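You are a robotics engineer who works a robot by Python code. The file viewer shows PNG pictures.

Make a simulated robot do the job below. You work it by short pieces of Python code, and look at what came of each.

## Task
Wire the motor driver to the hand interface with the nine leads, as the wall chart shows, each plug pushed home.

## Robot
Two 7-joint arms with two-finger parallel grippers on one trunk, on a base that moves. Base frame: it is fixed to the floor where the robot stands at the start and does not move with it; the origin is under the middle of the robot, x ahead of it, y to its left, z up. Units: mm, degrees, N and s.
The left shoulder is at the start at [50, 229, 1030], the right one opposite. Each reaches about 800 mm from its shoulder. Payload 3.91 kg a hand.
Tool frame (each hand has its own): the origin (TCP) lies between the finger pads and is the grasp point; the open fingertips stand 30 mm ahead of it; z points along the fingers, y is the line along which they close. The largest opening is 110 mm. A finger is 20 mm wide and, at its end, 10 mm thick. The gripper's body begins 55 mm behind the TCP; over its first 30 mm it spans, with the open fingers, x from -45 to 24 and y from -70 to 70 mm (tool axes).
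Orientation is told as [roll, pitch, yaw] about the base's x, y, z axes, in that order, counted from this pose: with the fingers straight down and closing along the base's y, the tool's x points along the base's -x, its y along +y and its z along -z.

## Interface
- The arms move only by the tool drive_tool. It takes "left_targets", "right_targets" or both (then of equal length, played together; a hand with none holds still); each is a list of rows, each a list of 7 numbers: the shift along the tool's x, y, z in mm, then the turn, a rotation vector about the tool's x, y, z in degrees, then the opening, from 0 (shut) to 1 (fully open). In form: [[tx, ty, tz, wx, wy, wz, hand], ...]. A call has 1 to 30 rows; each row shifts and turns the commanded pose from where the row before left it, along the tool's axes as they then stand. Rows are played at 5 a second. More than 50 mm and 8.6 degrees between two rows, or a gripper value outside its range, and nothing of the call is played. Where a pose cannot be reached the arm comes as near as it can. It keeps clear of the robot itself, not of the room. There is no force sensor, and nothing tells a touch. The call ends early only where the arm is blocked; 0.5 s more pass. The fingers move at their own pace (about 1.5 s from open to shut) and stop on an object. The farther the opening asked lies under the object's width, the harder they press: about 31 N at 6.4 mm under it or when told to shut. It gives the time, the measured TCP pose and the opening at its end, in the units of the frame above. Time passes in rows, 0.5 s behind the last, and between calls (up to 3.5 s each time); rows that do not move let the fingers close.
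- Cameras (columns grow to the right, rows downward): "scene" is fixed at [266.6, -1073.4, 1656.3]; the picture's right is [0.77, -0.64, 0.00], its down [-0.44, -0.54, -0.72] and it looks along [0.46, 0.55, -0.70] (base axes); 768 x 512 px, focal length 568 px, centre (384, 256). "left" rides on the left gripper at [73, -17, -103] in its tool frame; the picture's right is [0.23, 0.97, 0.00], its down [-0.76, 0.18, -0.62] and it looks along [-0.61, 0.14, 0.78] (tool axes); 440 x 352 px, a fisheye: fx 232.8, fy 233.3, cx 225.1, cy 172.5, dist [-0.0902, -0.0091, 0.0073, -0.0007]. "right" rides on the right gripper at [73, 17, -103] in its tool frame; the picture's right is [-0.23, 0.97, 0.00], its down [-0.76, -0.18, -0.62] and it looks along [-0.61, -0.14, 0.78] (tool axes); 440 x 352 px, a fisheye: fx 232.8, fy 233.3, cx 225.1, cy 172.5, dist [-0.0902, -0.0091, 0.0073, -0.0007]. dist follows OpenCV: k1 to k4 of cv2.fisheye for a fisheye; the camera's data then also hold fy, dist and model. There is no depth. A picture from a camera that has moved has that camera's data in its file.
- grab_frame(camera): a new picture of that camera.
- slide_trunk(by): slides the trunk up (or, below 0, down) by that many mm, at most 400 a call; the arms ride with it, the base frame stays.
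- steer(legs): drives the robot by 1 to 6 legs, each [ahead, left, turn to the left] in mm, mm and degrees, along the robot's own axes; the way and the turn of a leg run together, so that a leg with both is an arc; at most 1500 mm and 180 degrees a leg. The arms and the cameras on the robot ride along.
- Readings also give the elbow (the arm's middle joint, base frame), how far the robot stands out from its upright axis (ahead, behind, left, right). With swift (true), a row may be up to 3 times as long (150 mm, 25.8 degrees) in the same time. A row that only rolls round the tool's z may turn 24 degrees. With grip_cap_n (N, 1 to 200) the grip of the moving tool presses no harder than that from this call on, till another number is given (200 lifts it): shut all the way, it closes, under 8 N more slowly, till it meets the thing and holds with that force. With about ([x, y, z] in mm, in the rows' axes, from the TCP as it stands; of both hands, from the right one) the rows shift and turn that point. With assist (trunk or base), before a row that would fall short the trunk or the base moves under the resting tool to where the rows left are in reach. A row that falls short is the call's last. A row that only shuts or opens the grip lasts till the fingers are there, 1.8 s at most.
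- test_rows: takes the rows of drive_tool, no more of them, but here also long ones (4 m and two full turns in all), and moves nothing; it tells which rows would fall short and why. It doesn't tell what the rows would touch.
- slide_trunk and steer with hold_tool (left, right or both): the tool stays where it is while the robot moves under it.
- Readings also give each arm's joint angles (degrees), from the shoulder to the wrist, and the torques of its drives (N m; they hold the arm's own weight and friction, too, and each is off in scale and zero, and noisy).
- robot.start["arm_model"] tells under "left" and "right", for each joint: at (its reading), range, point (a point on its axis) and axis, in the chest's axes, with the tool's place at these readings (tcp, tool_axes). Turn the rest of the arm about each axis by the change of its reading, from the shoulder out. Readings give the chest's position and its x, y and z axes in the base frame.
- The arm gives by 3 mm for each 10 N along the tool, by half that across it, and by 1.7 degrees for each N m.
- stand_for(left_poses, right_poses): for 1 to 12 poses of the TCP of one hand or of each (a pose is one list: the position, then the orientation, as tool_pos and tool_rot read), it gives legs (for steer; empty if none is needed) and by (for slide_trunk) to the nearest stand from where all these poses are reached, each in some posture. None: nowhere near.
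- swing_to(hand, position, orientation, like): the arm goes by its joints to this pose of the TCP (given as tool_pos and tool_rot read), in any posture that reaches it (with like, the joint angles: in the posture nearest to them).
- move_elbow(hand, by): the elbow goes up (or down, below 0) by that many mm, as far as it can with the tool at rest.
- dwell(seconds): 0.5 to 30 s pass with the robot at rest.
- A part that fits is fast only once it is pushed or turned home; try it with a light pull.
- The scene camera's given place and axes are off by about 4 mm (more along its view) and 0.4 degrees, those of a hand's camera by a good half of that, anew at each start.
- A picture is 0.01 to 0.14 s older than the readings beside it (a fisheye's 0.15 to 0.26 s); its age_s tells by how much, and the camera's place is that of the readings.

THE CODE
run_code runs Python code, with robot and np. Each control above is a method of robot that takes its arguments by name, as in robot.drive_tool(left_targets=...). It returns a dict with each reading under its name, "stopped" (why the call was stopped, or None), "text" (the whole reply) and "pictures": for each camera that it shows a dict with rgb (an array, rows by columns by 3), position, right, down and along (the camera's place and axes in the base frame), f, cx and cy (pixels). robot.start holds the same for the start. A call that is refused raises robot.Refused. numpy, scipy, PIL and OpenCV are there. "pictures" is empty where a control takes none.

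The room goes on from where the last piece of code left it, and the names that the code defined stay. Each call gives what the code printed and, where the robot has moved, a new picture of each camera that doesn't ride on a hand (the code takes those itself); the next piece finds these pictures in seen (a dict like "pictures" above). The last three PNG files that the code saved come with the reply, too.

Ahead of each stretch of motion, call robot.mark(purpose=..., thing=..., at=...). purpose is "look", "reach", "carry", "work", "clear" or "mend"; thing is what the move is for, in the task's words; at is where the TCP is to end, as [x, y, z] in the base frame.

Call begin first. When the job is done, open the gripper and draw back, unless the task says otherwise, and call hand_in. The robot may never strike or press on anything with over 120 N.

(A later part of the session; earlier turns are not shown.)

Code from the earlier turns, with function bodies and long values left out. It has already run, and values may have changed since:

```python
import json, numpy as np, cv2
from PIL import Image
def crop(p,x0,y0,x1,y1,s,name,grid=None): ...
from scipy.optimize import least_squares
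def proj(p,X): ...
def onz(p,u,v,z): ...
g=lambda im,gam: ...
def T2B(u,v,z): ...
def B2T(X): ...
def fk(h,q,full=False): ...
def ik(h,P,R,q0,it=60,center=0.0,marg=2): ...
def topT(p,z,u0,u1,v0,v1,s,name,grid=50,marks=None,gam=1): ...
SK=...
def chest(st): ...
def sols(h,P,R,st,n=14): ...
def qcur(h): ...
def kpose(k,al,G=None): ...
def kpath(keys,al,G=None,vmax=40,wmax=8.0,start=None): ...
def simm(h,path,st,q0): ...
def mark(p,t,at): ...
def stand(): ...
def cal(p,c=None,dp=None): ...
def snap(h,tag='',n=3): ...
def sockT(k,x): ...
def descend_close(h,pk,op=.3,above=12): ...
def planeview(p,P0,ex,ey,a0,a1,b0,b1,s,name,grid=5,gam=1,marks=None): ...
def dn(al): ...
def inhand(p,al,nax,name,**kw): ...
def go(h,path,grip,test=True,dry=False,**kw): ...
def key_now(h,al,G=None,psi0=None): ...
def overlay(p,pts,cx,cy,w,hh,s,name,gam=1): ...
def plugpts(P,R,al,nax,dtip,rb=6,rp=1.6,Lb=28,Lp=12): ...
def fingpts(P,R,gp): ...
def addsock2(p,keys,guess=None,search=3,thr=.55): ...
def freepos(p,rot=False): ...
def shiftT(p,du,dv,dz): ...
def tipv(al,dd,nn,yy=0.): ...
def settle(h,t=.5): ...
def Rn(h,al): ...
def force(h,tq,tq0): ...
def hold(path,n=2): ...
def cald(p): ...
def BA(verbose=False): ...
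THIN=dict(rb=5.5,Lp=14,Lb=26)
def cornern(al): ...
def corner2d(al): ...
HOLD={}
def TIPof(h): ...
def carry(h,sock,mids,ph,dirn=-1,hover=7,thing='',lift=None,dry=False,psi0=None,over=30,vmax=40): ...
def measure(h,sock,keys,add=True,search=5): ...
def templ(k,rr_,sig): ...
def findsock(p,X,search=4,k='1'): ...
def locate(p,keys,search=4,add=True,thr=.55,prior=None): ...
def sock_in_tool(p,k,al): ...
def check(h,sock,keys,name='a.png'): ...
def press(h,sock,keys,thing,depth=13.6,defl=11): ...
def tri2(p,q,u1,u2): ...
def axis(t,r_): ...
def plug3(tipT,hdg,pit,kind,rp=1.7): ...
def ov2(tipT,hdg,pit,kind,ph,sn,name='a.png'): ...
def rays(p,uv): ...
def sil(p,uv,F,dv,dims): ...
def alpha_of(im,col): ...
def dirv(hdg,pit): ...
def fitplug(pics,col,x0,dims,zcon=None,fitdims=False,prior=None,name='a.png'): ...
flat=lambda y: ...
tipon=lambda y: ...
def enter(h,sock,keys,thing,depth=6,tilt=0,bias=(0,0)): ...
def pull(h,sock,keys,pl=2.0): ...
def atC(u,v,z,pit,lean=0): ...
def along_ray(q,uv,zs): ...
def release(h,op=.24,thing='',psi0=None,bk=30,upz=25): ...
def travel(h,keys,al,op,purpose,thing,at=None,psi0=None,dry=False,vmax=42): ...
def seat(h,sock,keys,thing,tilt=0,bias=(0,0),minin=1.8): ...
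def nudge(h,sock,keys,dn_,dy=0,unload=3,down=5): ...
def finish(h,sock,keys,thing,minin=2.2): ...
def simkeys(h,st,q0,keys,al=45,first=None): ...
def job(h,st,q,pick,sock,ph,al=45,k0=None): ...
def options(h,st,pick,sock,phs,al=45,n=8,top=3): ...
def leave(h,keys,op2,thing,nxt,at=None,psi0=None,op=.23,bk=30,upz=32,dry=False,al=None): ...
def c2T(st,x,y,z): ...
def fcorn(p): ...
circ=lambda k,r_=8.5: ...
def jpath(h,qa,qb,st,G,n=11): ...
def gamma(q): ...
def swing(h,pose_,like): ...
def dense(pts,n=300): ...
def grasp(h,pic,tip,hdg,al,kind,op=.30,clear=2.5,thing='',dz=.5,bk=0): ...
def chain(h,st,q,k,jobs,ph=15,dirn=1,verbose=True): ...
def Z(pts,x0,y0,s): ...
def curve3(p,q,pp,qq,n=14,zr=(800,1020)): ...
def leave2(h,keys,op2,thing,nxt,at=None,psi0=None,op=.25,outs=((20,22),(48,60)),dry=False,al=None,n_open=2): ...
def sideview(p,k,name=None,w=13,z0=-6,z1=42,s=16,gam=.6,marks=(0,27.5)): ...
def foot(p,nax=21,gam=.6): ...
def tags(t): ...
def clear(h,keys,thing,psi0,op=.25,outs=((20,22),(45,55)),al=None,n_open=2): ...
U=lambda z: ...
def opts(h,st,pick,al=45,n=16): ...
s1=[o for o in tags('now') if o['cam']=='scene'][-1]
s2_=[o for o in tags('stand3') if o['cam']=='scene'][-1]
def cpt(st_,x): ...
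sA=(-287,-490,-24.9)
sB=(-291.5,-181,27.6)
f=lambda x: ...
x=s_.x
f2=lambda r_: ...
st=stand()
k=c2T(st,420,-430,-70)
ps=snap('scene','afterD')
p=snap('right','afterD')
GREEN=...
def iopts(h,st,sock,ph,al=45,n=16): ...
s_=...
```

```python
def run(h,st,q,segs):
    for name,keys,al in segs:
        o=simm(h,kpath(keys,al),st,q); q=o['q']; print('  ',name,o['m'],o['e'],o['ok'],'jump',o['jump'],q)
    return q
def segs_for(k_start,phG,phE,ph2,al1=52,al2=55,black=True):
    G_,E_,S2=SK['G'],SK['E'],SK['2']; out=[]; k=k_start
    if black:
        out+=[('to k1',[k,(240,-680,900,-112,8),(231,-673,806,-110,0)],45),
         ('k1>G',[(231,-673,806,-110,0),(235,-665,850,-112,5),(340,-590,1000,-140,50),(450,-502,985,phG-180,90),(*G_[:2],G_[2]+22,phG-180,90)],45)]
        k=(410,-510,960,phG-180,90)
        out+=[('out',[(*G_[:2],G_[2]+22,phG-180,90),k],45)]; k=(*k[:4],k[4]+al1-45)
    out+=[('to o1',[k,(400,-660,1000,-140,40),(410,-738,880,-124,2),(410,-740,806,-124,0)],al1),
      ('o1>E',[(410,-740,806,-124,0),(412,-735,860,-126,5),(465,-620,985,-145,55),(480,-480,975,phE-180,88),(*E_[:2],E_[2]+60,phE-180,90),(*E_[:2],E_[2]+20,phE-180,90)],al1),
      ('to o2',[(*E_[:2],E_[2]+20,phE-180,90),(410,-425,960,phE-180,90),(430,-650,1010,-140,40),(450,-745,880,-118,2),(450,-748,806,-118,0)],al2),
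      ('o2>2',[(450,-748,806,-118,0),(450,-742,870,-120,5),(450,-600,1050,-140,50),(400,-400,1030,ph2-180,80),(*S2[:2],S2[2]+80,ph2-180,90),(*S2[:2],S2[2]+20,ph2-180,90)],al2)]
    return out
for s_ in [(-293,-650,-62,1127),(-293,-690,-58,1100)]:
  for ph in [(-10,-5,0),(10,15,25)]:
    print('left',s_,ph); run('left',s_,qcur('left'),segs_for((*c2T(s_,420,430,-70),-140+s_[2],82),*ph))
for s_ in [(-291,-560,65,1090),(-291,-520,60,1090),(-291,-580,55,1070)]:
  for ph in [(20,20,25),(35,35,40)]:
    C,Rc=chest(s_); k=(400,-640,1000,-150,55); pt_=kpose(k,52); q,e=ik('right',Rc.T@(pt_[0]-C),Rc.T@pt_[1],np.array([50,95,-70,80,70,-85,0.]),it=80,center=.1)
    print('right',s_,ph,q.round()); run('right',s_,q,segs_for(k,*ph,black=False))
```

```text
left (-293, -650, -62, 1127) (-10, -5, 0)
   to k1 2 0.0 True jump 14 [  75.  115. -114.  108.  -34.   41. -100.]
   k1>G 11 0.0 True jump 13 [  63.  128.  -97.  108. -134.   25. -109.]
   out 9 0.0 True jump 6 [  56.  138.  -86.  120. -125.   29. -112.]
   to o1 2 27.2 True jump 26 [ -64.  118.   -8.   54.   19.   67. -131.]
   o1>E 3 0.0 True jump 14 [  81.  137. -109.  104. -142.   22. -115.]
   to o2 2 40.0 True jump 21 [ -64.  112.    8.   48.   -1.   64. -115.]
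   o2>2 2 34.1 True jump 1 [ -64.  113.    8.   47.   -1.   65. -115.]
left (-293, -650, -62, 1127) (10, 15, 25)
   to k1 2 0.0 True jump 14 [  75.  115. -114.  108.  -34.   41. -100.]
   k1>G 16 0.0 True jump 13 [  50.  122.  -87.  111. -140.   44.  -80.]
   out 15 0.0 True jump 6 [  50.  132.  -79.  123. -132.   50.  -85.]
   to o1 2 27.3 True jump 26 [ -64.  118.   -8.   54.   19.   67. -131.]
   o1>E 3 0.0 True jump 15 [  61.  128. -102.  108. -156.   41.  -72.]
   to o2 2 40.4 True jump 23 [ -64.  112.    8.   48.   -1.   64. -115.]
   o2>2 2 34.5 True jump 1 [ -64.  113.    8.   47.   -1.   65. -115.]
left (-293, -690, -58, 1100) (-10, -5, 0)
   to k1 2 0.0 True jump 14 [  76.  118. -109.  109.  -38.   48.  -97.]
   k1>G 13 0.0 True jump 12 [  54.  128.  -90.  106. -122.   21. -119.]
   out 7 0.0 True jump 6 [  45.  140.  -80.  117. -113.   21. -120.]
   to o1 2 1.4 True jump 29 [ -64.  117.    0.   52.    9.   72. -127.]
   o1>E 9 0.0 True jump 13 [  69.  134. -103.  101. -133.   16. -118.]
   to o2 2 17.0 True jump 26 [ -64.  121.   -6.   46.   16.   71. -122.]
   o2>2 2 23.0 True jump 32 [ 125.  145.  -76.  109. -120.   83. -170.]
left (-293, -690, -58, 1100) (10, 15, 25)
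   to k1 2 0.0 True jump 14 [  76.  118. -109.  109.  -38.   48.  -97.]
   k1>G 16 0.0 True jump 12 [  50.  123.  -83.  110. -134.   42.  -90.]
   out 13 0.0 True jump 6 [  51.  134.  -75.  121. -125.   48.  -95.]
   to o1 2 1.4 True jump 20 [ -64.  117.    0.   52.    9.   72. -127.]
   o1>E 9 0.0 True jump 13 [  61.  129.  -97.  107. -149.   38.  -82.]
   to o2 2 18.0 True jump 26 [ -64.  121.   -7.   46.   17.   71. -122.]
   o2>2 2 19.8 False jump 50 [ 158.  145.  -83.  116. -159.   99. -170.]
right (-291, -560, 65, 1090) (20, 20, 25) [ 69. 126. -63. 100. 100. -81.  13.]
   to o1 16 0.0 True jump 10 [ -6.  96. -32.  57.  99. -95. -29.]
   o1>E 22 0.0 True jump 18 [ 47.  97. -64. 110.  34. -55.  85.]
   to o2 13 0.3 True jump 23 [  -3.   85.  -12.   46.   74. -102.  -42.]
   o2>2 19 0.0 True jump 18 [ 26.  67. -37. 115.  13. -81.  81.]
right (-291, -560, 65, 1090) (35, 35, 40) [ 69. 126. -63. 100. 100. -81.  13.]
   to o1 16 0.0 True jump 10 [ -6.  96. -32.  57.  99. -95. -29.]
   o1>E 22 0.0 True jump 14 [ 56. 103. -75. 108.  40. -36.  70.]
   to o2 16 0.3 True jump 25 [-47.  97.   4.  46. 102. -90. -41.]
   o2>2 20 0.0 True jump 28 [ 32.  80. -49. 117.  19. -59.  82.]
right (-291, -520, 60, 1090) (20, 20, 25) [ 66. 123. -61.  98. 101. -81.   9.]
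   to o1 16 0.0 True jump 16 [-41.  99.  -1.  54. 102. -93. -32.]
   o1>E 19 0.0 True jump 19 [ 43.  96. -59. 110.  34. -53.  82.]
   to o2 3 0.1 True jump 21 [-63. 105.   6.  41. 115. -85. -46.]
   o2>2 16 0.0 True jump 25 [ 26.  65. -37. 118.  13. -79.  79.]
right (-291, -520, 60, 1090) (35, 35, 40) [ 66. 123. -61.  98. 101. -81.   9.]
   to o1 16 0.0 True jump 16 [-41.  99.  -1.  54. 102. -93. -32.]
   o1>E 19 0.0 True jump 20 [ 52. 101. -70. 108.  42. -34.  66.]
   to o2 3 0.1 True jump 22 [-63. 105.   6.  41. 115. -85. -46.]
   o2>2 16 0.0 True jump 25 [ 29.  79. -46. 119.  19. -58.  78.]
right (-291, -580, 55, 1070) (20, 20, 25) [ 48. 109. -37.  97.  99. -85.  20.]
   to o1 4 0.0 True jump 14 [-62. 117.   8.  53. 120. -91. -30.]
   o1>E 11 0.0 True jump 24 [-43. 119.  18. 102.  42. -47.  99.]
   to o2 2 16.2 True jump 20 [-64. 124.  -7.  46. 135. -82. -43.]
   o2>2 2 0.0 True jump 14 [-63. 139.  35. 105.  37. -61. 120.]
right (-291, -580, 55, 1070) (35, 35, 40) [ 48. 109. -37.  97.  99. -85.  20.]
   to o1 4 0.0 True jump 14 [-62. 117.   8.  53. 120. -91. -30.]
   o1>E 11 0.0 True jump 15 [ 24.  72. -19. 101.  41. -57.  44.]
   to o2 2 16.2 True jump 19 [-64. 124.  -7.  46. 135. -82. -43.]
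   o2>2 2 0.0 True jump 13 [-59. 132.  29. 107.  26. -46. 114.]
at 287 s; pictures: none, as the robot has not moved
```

```python
st=stand(); C,Rc=chest(st); qa=qcur('right')
def jfull(h,qa,qb,st,n=11):
    C,Rc=chest(st); out=[]
    for t_ in np.linspace(0,1,n):
        p_,r_=fk(h,qa+(qb-qa)*t_); P=C+Rc@p_; R=Rc@r_
        pts=np.array([B2T(P+R@np.array(x)) for x in [(0,0,0),(0,0,30),(90,17,-100),(0,70,-55),(0,-70,-55),(-45,0,-55)]])
        out.append(np.r_[pts[0],pts[:,0].max(),pts[:,2].min()])
    out=np.array(out); a,b=out[0,:3],out[-1,:3]; e=(b-a)/np.linalg.norm(b-a); dev=np.linalg.norm(np.cross(out[:,:3]-a,e),axis=1).max()
    return out,dev
for kt in [(236,-662,930,-112,8),(245,-640,960,-115,15),(250,-610,1000,-120,25)]:
  for q0 in ([62,84,-85,85,65,-97,-36],[45,80,-55,85,75,-100,-45]):
    pt_=kpose(kt,45); q,e=ik('right',Rc.T@(pt_[0]-C),Rc.T@pt_[1],np.array(q0,float),it=80,center=0)
    o,dev=jfull('right',qa,q,st,9); print(kt,q.round(),round(e,1),'dev',round(dev)); print('    ',o.round().astype(int).tolist())
    G_=SK['G']; run('right',st,q,[('down',[kt,(232,-671,870,-110,1),(231,-673,806,-110,0)],45),('k1>G',[(231,-673,806,-110,0),(235,-665,850,-112,5),(340,-590,1000,-140,50),(450,-502,985,-172,90),(*G_[:2],G_[2]+22,-175,90)],45)])
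```

```text
(236, -662, 930, -112, 8) [  71.   95.  -77.   89.   64. -109.  -49.] 0.0 dev 227
     [[259, -373, 1076, 277, 1052], [258, -301, 1091, 273, 1072], [280, -269, 1146, 295, 1097], [334, -297, 1202, 353, 1138], [401, -380, 1215, 427, 1163], [440, -490, 1169, 470, 1121], [421, -589, 1081, 446, 1061], [344, -645, 996, 389, 976], [240, -652, 955, 317, 931]]
   down 8 0.0 True jump 6 [ 50.  86. -79.  82.  60. -95. -40.]
   k1>G 6 0.0 True jump 14 [ 51.  88. -65.  87.  64. -35.  37.]
(236, -662, 930, -112, 8) [  46.   96.  -55.   89.   67. -107.  -48.] 0.0 dev 221
     [[259, -373, 1076, 277, 1052], [257, -302, 1089, 272, 1069], [278, -269, 1141, 294, 1093], [333, -295, 1194, 352, 1133], [401, -375, 1206, 427, 1155], [440, -485, 1160, 470, 1115], [422, -585, 1076, 447, 1057], [345, -643, 993, 389, 973], [240, -652, 955, 317, 931]]
   down 10 0.0 True jump 5 [ 33.  86. -60.  82.  59. -96. -41.]
   k1>G 5 0.0 True jump 14 [ 40.  88. -54.  87.  63. -36.  37.]
(245, -640, 960, -115, 15) [  70.   94.  -68.   88.   69. -113.  -49.] 0.2 dev 244
     [[259, -373, 1076, 277, 1052], [259, -299, 1100, 273, 1080], [280, -268, 1165, 295, 1112], [335, -301, 1230, 354, 1164], [400, -390, 1249, 427, 1193], [439, -501, 1203, 469, 1155], [421, -593, 1113, 446, 1092], [348, -637, 1026, 391, 1004], [248, -633, 986, 323, 960]]
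   down 4 0.0 True jump 6 [ 45.  86. -73.  82.  60. -95. -40.]
   k1>G 5 0.0 True jump 14 [ 48.  88. -62.  87.  64. -36.  37.]
(245, -640, 960, -115, 15) [  49.   95.  -49.   88.   72. -111.  -48.] 0.0 dev 240
     [[259, -373, 1076, 277, 1052], [258, -300, 1098, 272, 1078], [279, -269, 1161, 295, 1109], [334, -300, 1224, 353, 1160], [401, -386, 1242, 427, 1188], [440, -497, 1198, 470, 1150], [422, -590, 1110, 447, 1089], [348, -635, 1024, 391, 1003], [248, -633, 986, 323, 960]]
   down 6 0.0 True jump 7 [ 28.  85. -55.  82.  58. -96. -41.]
   k1>G 5 0.0 True jump 15 [ 37.  88. -51.  87.  63. -36.  36.]
(250, -610, 1000, -120, 25) [  40.   97.  -32.   87.   81. -113.  -43.] 0.1 dev 254
     [[259, -373, 1076, 277, 1052], [257, -299, 1105, 271, 1086], [277, -270, 1179, 293, 1125], [331, -306, 1252, 350, 1188], [396, -398, 1276, 423, 1218], [434, -508, 1232, 464, 1187], [417, -591, 1143, 442, 1116], [347, -621, 1060, 386, 1036], [252, -607, 1027, 322, 998]]
   down 6 0.0 True jump 21 [-51. 108.   2.  82.  80. -78. -34.]
   k1>G 26 0.0 True jump 19 [ 16.  87. -28.  87.  63. -37.  35.]
(250, -610, 1000, -120, 25) [  40.   97.  -32.   87.   81. -113.  -43.] 0.1 dev 254
     [[259, -373, 1076, 277, 1052], [257, -299, 1105, 271, 1086], [277, -270, 1179, 293, 1125], [331, -306, 1252, 350, 1188], [396, -398, 1276, 423, 1218], [434, -508, 1232, 464, 1187], [417, -591, 1143, 442, 1116], [347, -621, 1060, 386, 1036], [252, -607, 1027, 322, 998]]
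   down 6 0.0 True jump 21 [-51. 108.   2.  82.  80. -78. -34.]
   k1>G 26 0.0 True jump 19 [ 16.  87. -28.  87.  63. -37.  35.]
at 287 s; pictures: none, as the robot has not moved
```

```python
def devs(o):
    a,b=o[0,:3],o[-1,:3]; L=np.linspace(a,b,len(o)); e=(b-a); t_=np.clip((o[:,:3]-a)@e/(e@e),0,1)
    return np.linalg.norm(o[:,:3]-(a+t_[:,None]*e),axis=1).max(),np.linalg.norm(o[:,:3]-L,axis=1).max()
k0=key_now('right',45,psi0=195); res=[]
for ka in [k0,(330,-390,1090,195,100),(350,-420,1110,195,112),(370,-450,1130,190,120),(340,-470,1130,185,110),(380,-430,1170,200,130),(360,-500,1150,180,125),(360,-500,1100,200,120)]:
    pth=kpath([k0,ka],45) if ka is not k0 else []; o_=simm('right',pth,st,qa) if pth else dict(q=qa,m=9,e=0)
    if o_['e']>1: continue
    for kt in [(234,-666,905,-111,4),(236,-662,930,-112,8),(245,-640,960,-115,15),(290,-600,990,-130,40),(320,-590,1010,-140,65)]:
        pt_=kpose(kt,45); q,e=ik('right',Rc.T@(pt_[0]-C),Rc.T@pt_[1],np.array([45,85,-55,85,75,-100,-45.]),it=80,center=0)
        o,_=jfull('right',o_['q'],q,st,21); res.append((*np.round(devs(o)),len(pth),np.round(ka),kt,o_['q'].round(),q.round(),o[:,3].max().round(),np.linalg.norm(np.diff(o[:,:3],axis=0),axis=1).sum().round()))
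res.sort(key=lambda t:t[1])
for x in res[:14]: print(*x)
```

```text
172.0 182.0 7 [ 360 -500 1150  180  125] (320, -590, 1010, -140, 65) [  83.  114.  -75.  124. -150.   41. -111.] [ 53. 105. -50.  80. 110. -79. -35.] 438.0 610.0
183.0 185.0 6 [ 370 -450 1130  190  120] (320, -590, 1010, -140, 65) [  76.  110.  -70.  122. -140.   35. -119.] [ 53. 105. -50.  80. 110. -79. -35.] 447.0 596.0
189.0 191.0 5 [ 350 -420 1110  195  112] (320, -590, 1010, -140, 65) [  71.  110.  -64.  124. -125.   38. -130.] [ 53. 105. -50.  80. 110. -79. -35.] 449.0 605.0
191.0 191.0 8 [ 380 -430 1170  200  130] (320, -590, 1010, -140, 65) [  82.  109.  -74.  117. -140.   20. -124.] [ 53. 105. -50.  80. 110. -79. -35.] 441.0 576.0
184.0 195.0 5 [ 340 -470 1130  185  110] (320, -590, 1010, -140, 65) [  72.  114.  -60.  124. -122.   47. -128.] [ 53. 105. -50.  80. 110. -79. -35.] 443.0 627.0
166.0 201.0 6 [ 360 -500 1100  200  120] (234, -666, 905, -111, 4) [  56.  121.  -69.  113. -116.    2. -141.] [  44.   94.  -58.   89.   64. -105.  -46.] 428.0 564.0
198.0 202.0 4 [ 330 -390 1090  195  100] (320, -590, 1010, -140, 65) [  74.  103.  -60.  125. -114.   56. -135.] [ 53. 105. -50.  80. 110. -79. -35.] 459.0 664.0
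201.0 202.0 6 [ 360 -500 1100  200  120] (320, -590, 1010, -140, 65) [  56.  121.  -69.  113. -116.    2. -141.] [ 53. 105. -50.  80. 110. -79. -35.] 422.0 551.0
179.0 206.0 6 [ 360 -500 1100  200  120] (236, -662, 930, -112, 8) [  56.  121.  -69.  113. -116.    2. -141.] [  46.   96.  -55.   89.   67. -107.  -48.] 423.0 574.0
159.0 209.0 8 [ 380 -430 1170  200  130] (234, -666, 905, -111, 4) [  82.  109.  -74.  117. -140.   20. -124.] [  44.   94.  -58.   89.   64. -105.  -46.] 446.0 641.0
170.0 211.0 8 [ 380 -430 1170  200  130] (236, -662, 930, -112, 8) [  82.  109.  -74.  117. -140.   20. -124.] [  46.   96.  -55.   89.   67. -107.  -48.] 438.0 646.0
197.0 218.0 6 [ 360 -500 1100  200  120] (245, -640, 960, -115, 15) [  56.  121.  -69.  113. -116.    2. -141.] [  50.   95.  -50.   88.   72. -111.  -48.] 418.0 599.0
156.0 219.0 6 [ 370 -450 1130  190  120] (234, -666, 905, -111, 4) [  76.  110.  -70.  122. -140.   35. -119.] [  44.   94.  -58.   89.   64. -105.  -46.] 453.0 674.0
165.0 220.0 6 [ 370 -450 1130  190  120] (236, -662, 930, -112, 8) [  76.  110.  -70.  122. -140.   35. -119.] [  46.   96.  -55.   89.   67. -107.  -48.] 446.0 679.0
at 287 s; pictures: none, as the robot has not moved
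```

```python
res=[]
for ka in [(u_,v_,z_,ps_,pi_) for u_,v_,z_ in [(340,-520,1090),(330,-560,1090),(340,-540,1060),(330,-590,1100)] for ps_,pi_ in [(195,115),(190,120),(200,112)]]:
    pth=kpath([k0,ka],45); o_=simm('right',pth,st,qa)
    if o_['e']>1: continue
    for kt in [(234,-666,905,-111,4),(236,-662,925,-112,6)]:
        pt_=kpose(kt,45); q,e=ik('right',Rc.T@(pt_[0]-C),Rc.T@pt_[1],np.array([45,85,-55,85,75,-100,-45.]),it=80,center=0)
        o,_=jfull('right',o_['q'],q,st,21); res.append((*np.round(devs(o)),len(pth),np.round(ka),kt,o_['m'],o_['q'].round(),q.round(),o[:,3].max().round(),np.linalg.norm(np.diff(o[:,:3],axis=0),axis=1).sum().round()))
res.sort(key=lambda t:t[1])
for x in res[:8]: print(*x)
```

```text
138.0 206.0 7 [ 330 -590 1100  190  120] (234, -666, 905, -111, 4) 16 [  61.  130.  -77.  112. -118.   -1. -138.] [  44.   94.  -58.   89.   64. -105.  -46.] 404.0 548.0
164.0 207.0 6 [ 340 -520 1090  195  115] (234, -666, 905, -111, 4) 17 [  59.  125.  -70.  117. -114.    9. -141.] [  44.   94.  -58.   89.   64. -105.  -46.] 424.0 572.0
162.0 209.0 6 [ 340 -540 1060  195  115] (234, -666, 905, -111, 4) 17 [  60.  125.  -77.  114. -121.    3. -138.] [  44.   94.  -58.   89.   64. -105.  -46.] 418.0 562.0
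146.0 210.0 7 [ 330 -590 1100  190  120] (236, -662, 925, -112, 6) 16 [  61.  130.  -77.  112. -118.   -1. -138.] [  46.   95.  -56.   89.   66. -108.  -48.] 399.0 556.0
172.0 211.0 6 [ 340 -520 1090  195  115] (236, -662, 925, -112, 6) 17 [  59.  125.  -70.  117. -114.    9. -141.] [  46.   95.  -56.   89.   66. -108.  -48.] 419.0 581.0
172.0 213.0 6 [ 340 -540 1060  195  115] (236, -662, 925, -112, 6) 17 [  60.  125.  -77.  114. -121.    3. -138.] [  46.   95.  -56.   89.   66. -108.  -48.] 414.0 572.0
151.0 218.0 6 [ 330 -560 1090  190  120] (234, -666, 905, -111, 4) 16 [  75.  127.  -82.  117. -129.   10. -134.] [  44.   94.  -58.   89.   64. -105.  -46.] 413.0 586.0
159.0 221.0 6 [ 330 -560 1090  190  120] (236, -662, 925, -112, 6) 16 [  75.  127.  -82.  117. -129.   10. -134.] [  46.   95.  -56.   89.   66. -108.  -48.] 407.0 594.0
at 287 s; pictures: none, as the robot has not moved
```

```python
ka=(338,-530,1090,195,116); kt=(236,-662,922,-112,6)
mark('reach','black lead',T2B(231,-673,820))
r=go('right',kpath([k0,ka],45),.25)
pt_=kpose(kt,45); q,e=ik('right',Rc.T@(pt_[0]-C),Rc.T@pt_[1],np.array([50,85,-60,85,70,-100,-45.]),it=80,center=0)
o,_=jfull('right',qcur('right'),q,stand(),21); print(q.round(),np.round(devs(o)),o[::2].round().astype(int).tolist())
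if devs(o)[0]<188 and o[:,3].max()<480:
    r=swing('right',pt_,q)
    p=snap('right','above k1'); crop(g(p['rgb'],.8),0,0,440,260,3,'b.png',20)
```

```text
t=289.0 rows=6 errT=[ 1.1 -0.4  1. ] ang=0.36 gap=27.8 q=[  91.  122.  -86.  116. -101.   25. -166.] tq=[0.22, -0.46, 4.64, 0.27, -0.17, -1.19, 0.04]
[  51.   95.  -60.   89.   65. -108.  -47.] [161. 214.] [[314, -534, 1093, 341, 1041], [331, -510, 1131, 359, 1074], [349, -509, 1170, 377, 1110], [368, -531, 1200, 397, 1120], [386, -570, 1210, 414, 1133], [396, -616, 1195, 424, 1141], [395, -659, 1155, 421, 1108], [378, -688, 1097, 399, 1064], [344, -696, 1034, 383, 1020], [296, -681, 980, 358, 959], [241, -650, 945, 318, 922]]
swing t 293.6 err [-0.3 -1.  -1. ] 0.26 q [  66.   94.  -75.   89.   64. -109.  -48.] gap 27.8
at 294 s; pictures: scene, b.png
```

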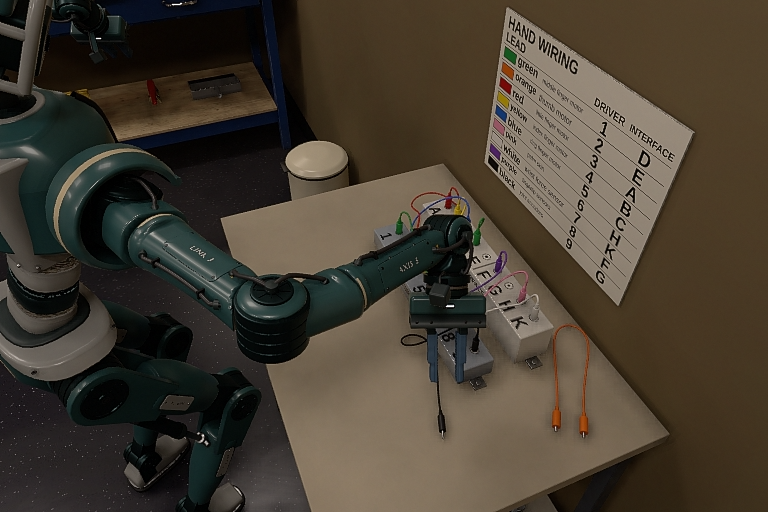

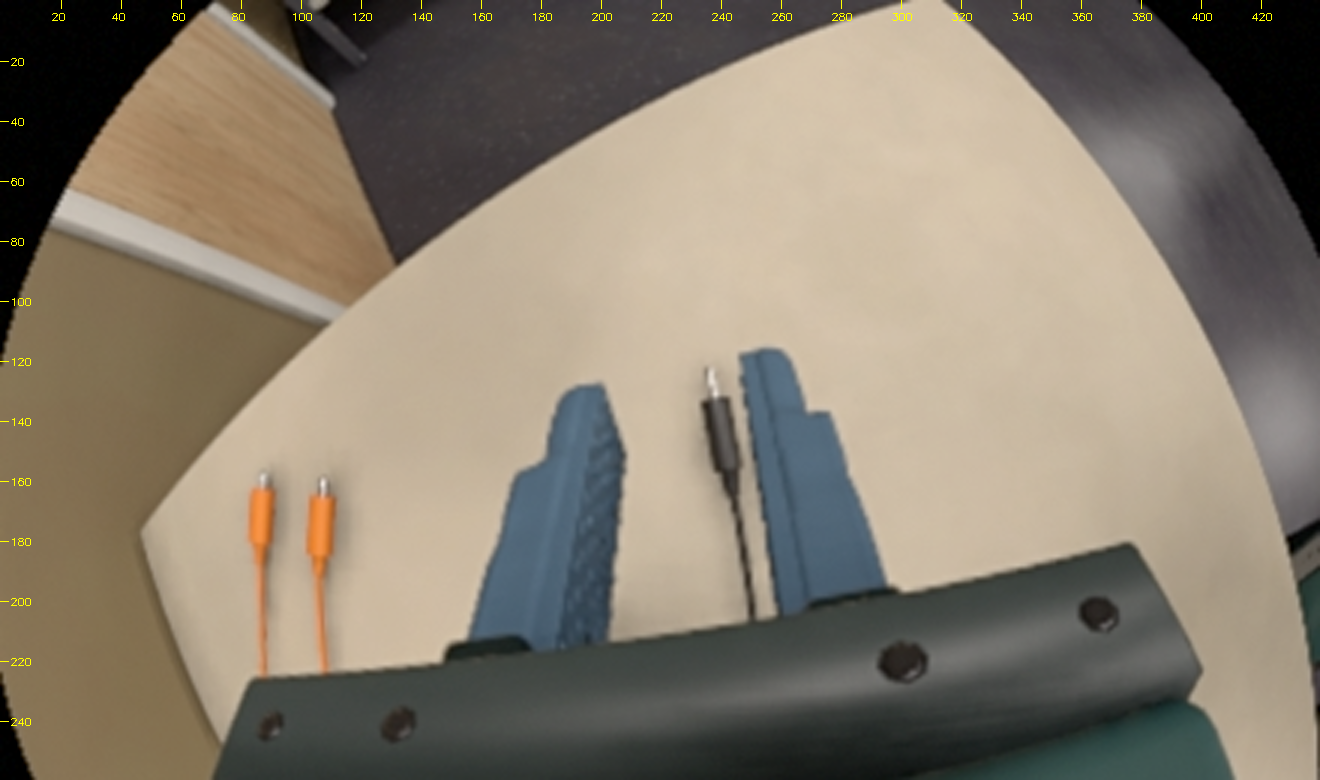

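```python
r=travel('right',[(232,-671,851,-110,0)],45,.253,'reach','black lead',at=T2B(231,-673,820),psi0=-112,vmax=30)
py=snap('right','pre k1'); topT(cal(py),805.5,200,260,-710,-645,14,'a.png',5); crop(g(py['rgb'],.8),0,0,440,260,3,'b.png',20)
ps=snap('scene','pre k1'); crop(g(ps['rgb'],.7),370,260,560,450,6,'c.png',20)
```

```text
t=294.9 rows=6 errT=[-0.5 -1.3 -0.3] ang=0.22 gap=27.8 q=[  59.   89.  -82.   86.   60. -100.  -43.] tq=[4.45, 8.68, 3.4, 0.01, -0.42, -0.61, 0.05]
at 295 s; pictures: scene, a.png, b.png, c.png
```

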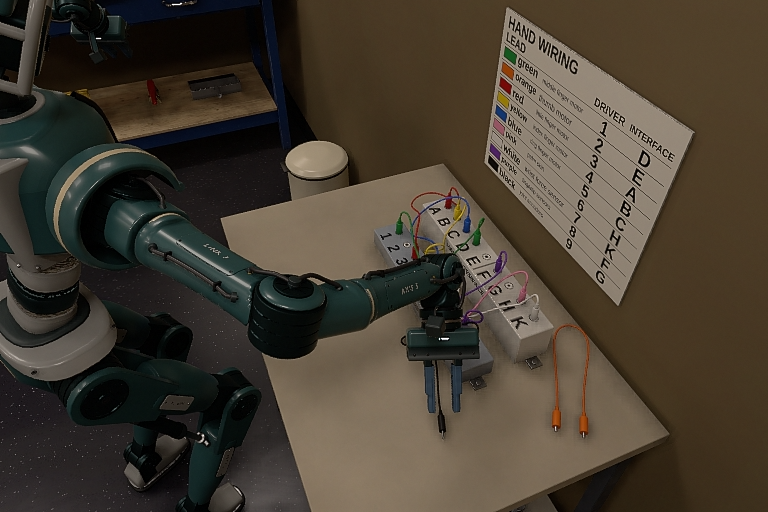

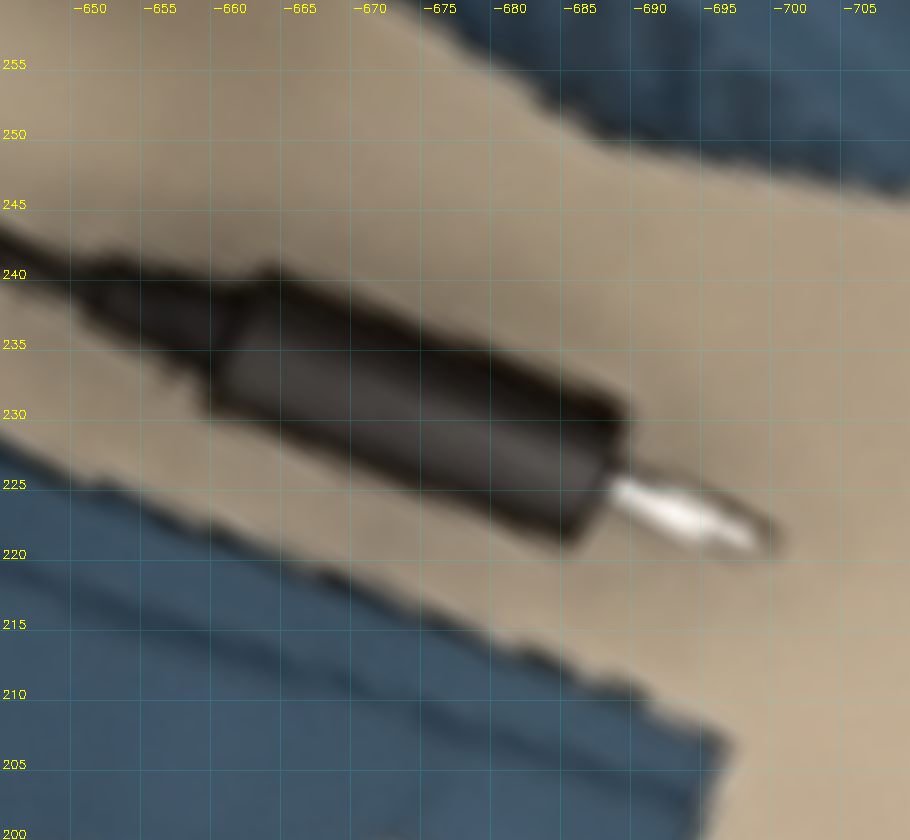

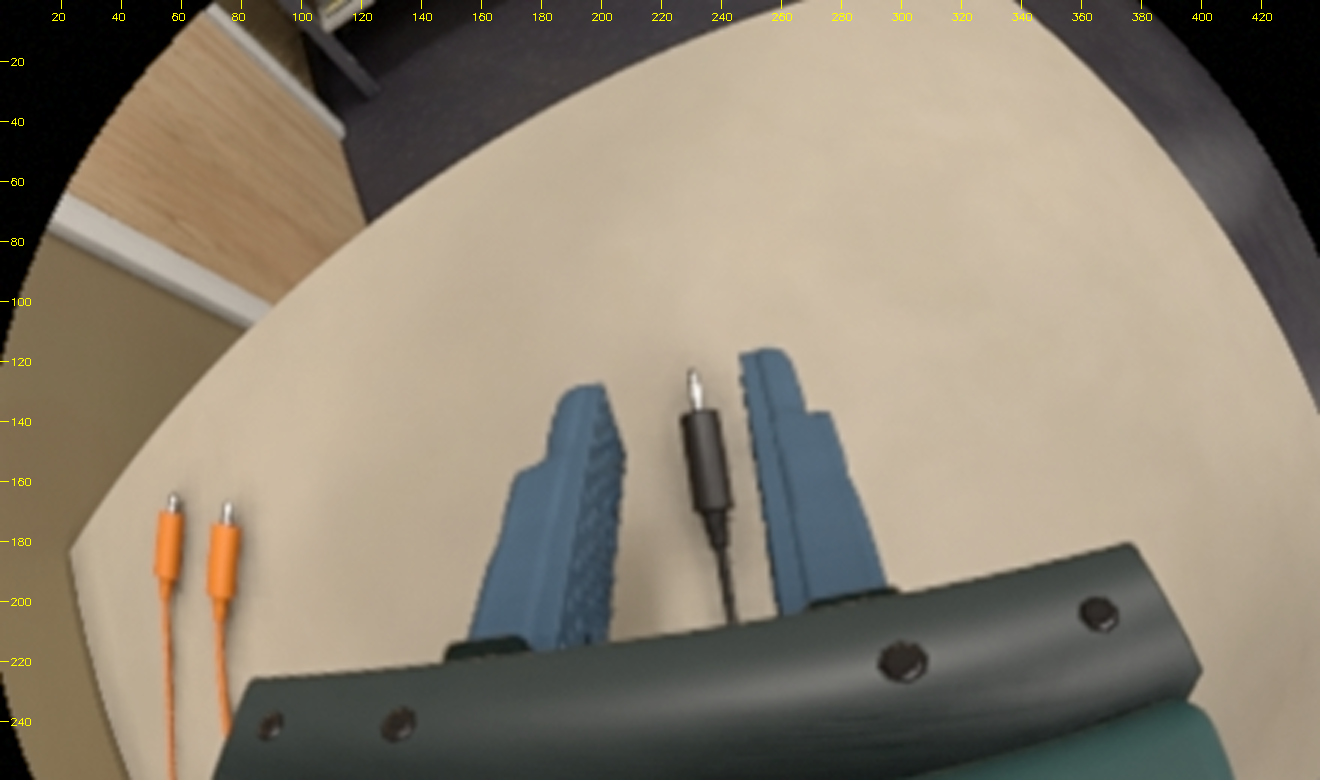

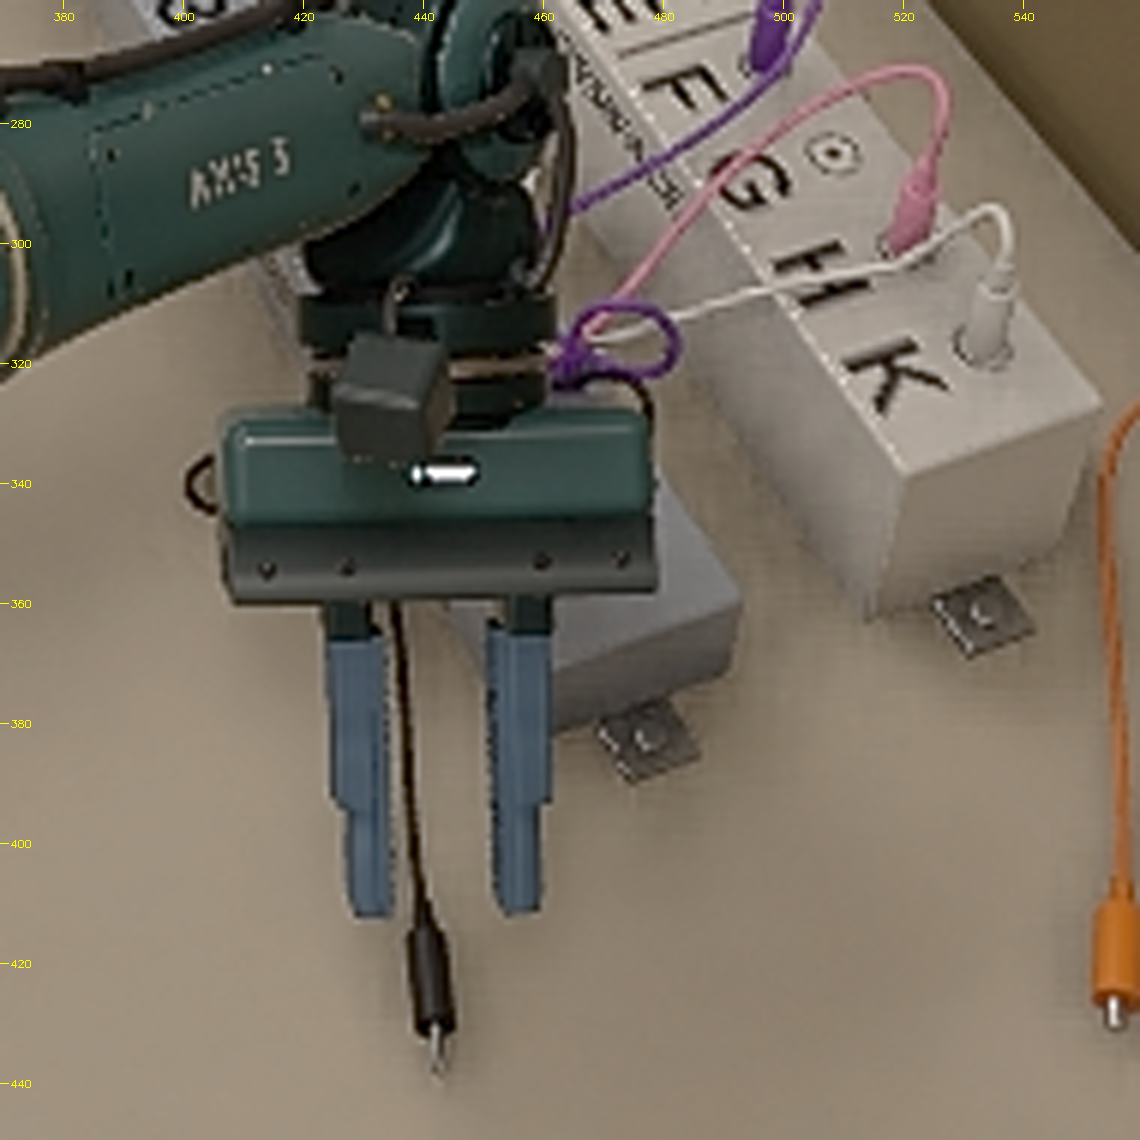

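```python
r=grasp('right',py,(221,-700.6),-111,45,THIN,op=.253,thing='black lead',dz=.4,clear=5.0)
```

```text
t=297.0 rows=7 errT=[ 0.8 -0.5 -0.4] ang=0.43 gap=10.6 q=[ 55.  85. -84.  81.  61. -95. -39.] tq=[5.12, 8.9, 3.34, -0.11, -0.48, -0.83, -0.02]
corner z 800.28 chest [0.0, 0.0, 1.0] n 22.766835809318827 d 47.2842712474619
at 297 s; pictures: scene, a.png, b.png
```

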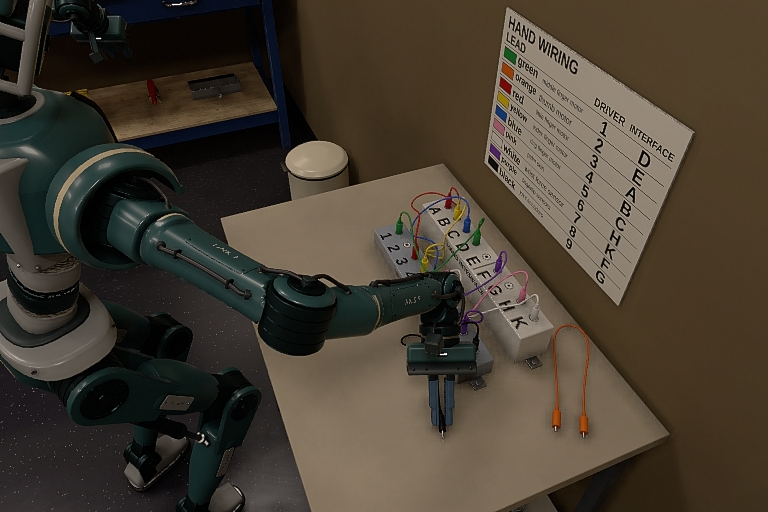

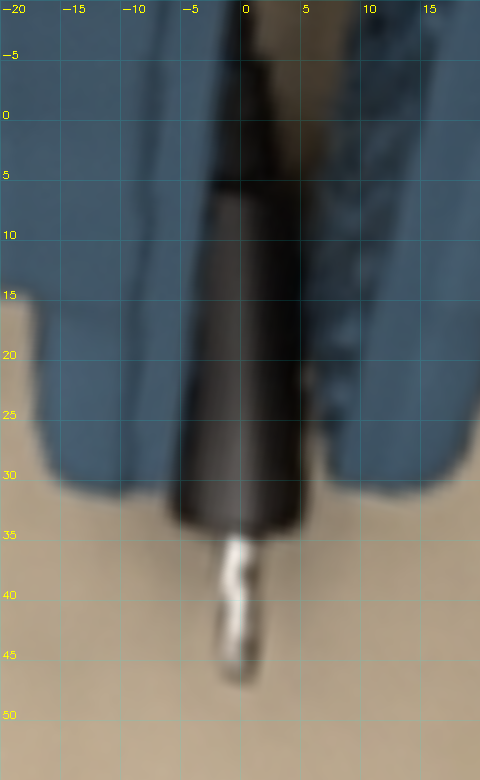

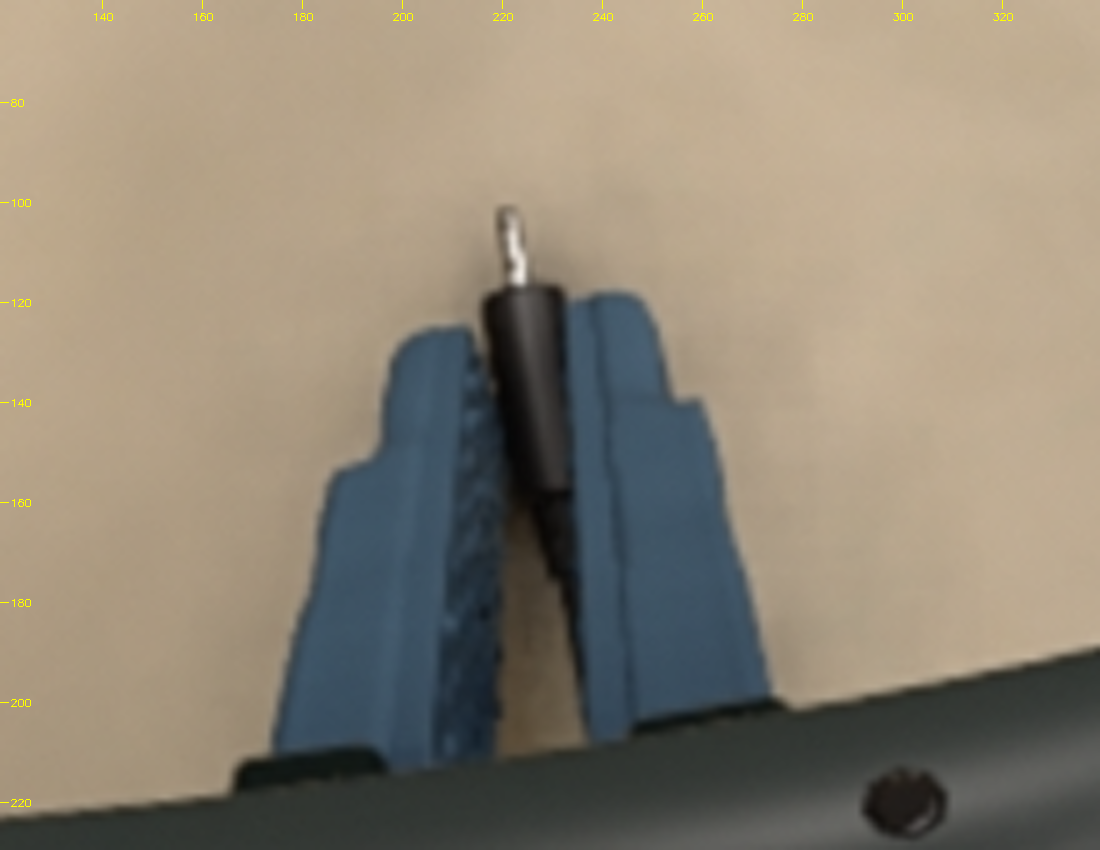

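```python
HOLD['right'].update(d=46.9,n=22.1,y=.25)
mids=[(285,-610,950,-132,36),(400,-528,990,-154,80),(455,-500,960,-162,90)]
if carry('right','G',mids,18,dirn=-1,hover=5,over=35,psi0=-111,lift=(6,14,38),thing='black lead',dry=True):
  r=carry('right','G',mids,18,dirn=-1,hover=5,over=35,psi0=-111,lift=(6,14,38),thing='black lead')
  if r:
    p=measure('right','G',['E','G'],search=3)
    ps=snap('scene','hoverG'); crop(g(ps['rgb'],.7),380,200,580,400,6,'c.png',20)
```

```text
{'m': 7, 'e': np.float64(0.0), 'ok': True, 'jump': 11, 'q': array([ 56.,  89., -69.,  81.,  90., -32.,   2.])}
test ok 17
t=301.0 rows=19 errT=[-0.2 -0.4 -0.6] ang=0.25 gap=10.5 q=[ 58.  89. -71.  81.  91. -32.   1.] tq=[5.8, 8.39, 4.74, -0.1, 0.09, 0.73, -0.04]
E:0.78 G:0.81 dpT [-0.18  1.29 -0.67] maxres px 0.08
tip-socket [0.26 0.91 4.28]
at 301 s; pictures: scene, a.png, b.png, c.png
```

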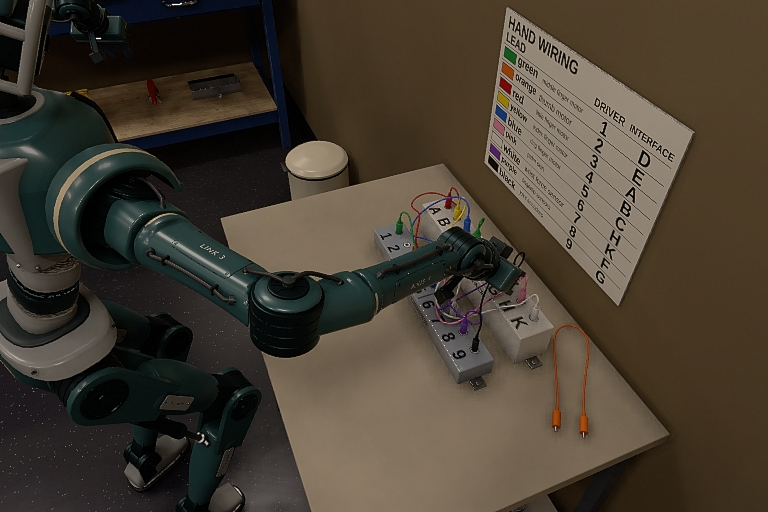

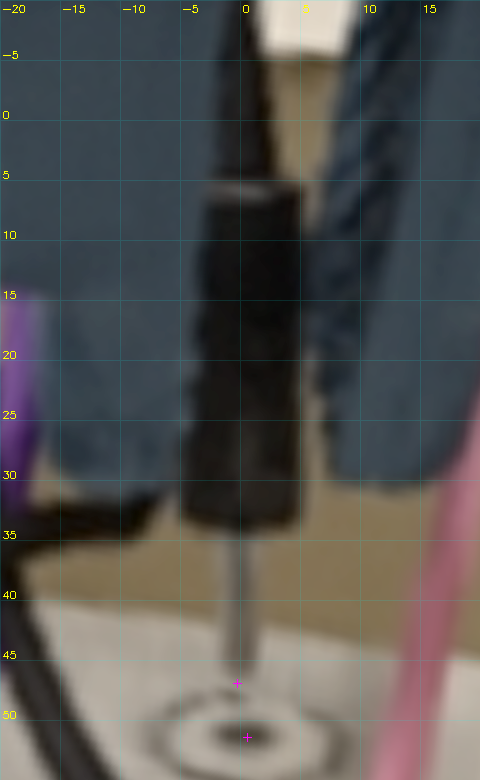

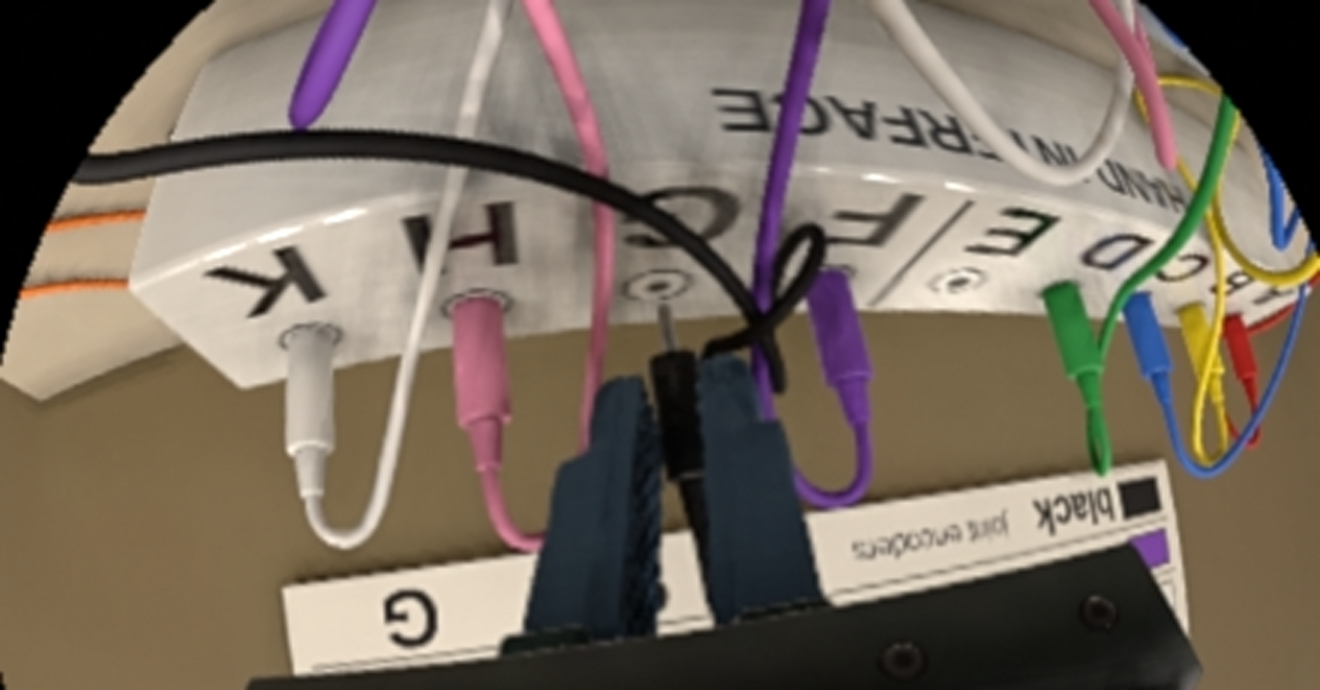

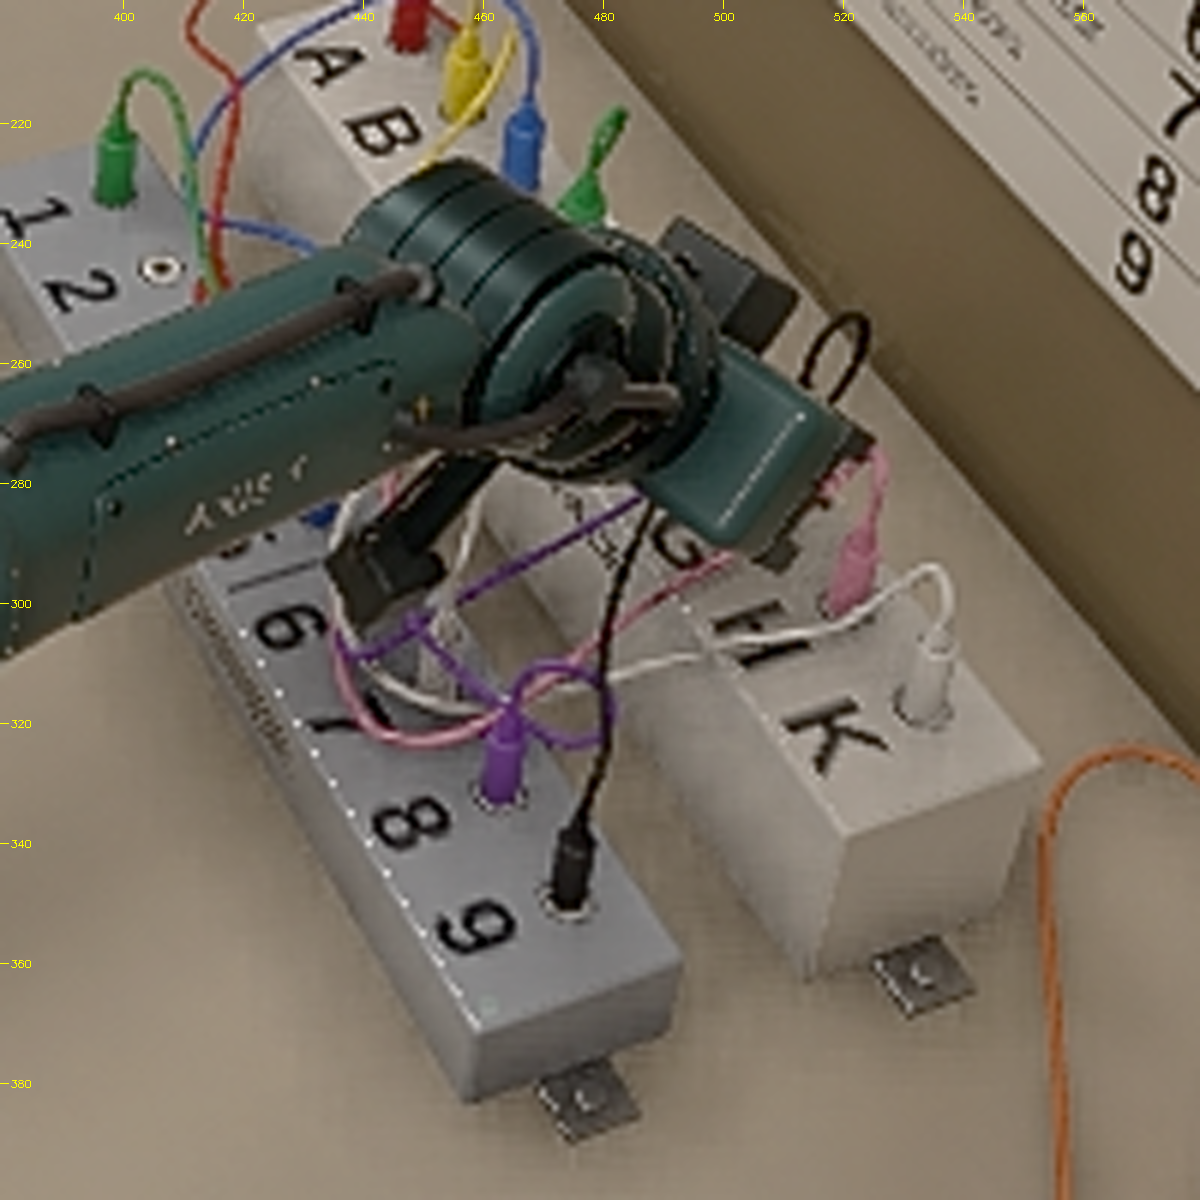

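```python
ok=seat('right','G',['E'],'black lead',bias=(-.3,0))
print(ok, HOLD['right'].get('e'))
p=snap('right','G seated')
ims=[sideview(p,k) for k in ['H','G','F']]
Image.fromarray(np.hstack(ims)).save('c.png')
crop(p,0,0,440,352,3,'b.png')
```

```text
t=302.3 rows=6 errT=[ 0.4 -0.5  2.3] ang=0.34 gap=10.5 q=[ 57.  89. -72.  81.  92. -30.   1.] tq=[4.99, 8.03, 3.66, 0.05, -0.05, 0.62, 0.03]
E:0.77 dpT [-0.54  0.31 -0.68] maxres px 0.02
tip-socket [-0.8  -0.48 -3.36] deflT [-0.6 -0.8  2.6] F [-1.4  0.6  2.5] chest [-4.  3.] sock(d,n,y) [43.55 23.02  0.48]
t=303.6 rows=6 errT=[-1.2  0.1  9.7] ang=1.04 gap=10.5 q=[ 56.  89. -73.  80.  92. -27.   1.] tq=[0.68, 5.56, 0.55, 0.08, -0.14, -1.66, 0.06]
E:0.71 dpT [-0.43  0.32 -0.52] maxres px 0.01
tip-socket [ -0.98  -0.51 -14.19] deflT [-1.3 -0.7 10.2] F [ 3.5 -0.8  9.8] chest [-17.  13.] sock(d,n,y) [32.74 23.5   0.5 ]
t=304.5 rows=4 errT=[ 0.3  0.2 -0.7] ang=0.46 gap=10.5 q=[ 56.  88. -72.  80.  92. -29.   1.] tq=[7.05, 9.38, 5.33, -0.54, 0.07, 1.34, -0.04]
E:0.63 dpT [-0.47  0.43 -0.35] maxres px 0.01
tip-socket [ -1.28  -0.76 -13.96] deflT [-0.7 -0.8 -1.3] F [-1.6  1.2 -1.5] chest [ 4. -3.] sock(d,n,y) [32.94 23.56  0.66]
moved out by 0.23
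True [ -1.28  -0.76 -13.96]
at 305 s; pictures: scene, a.png, c.png, b.png
```

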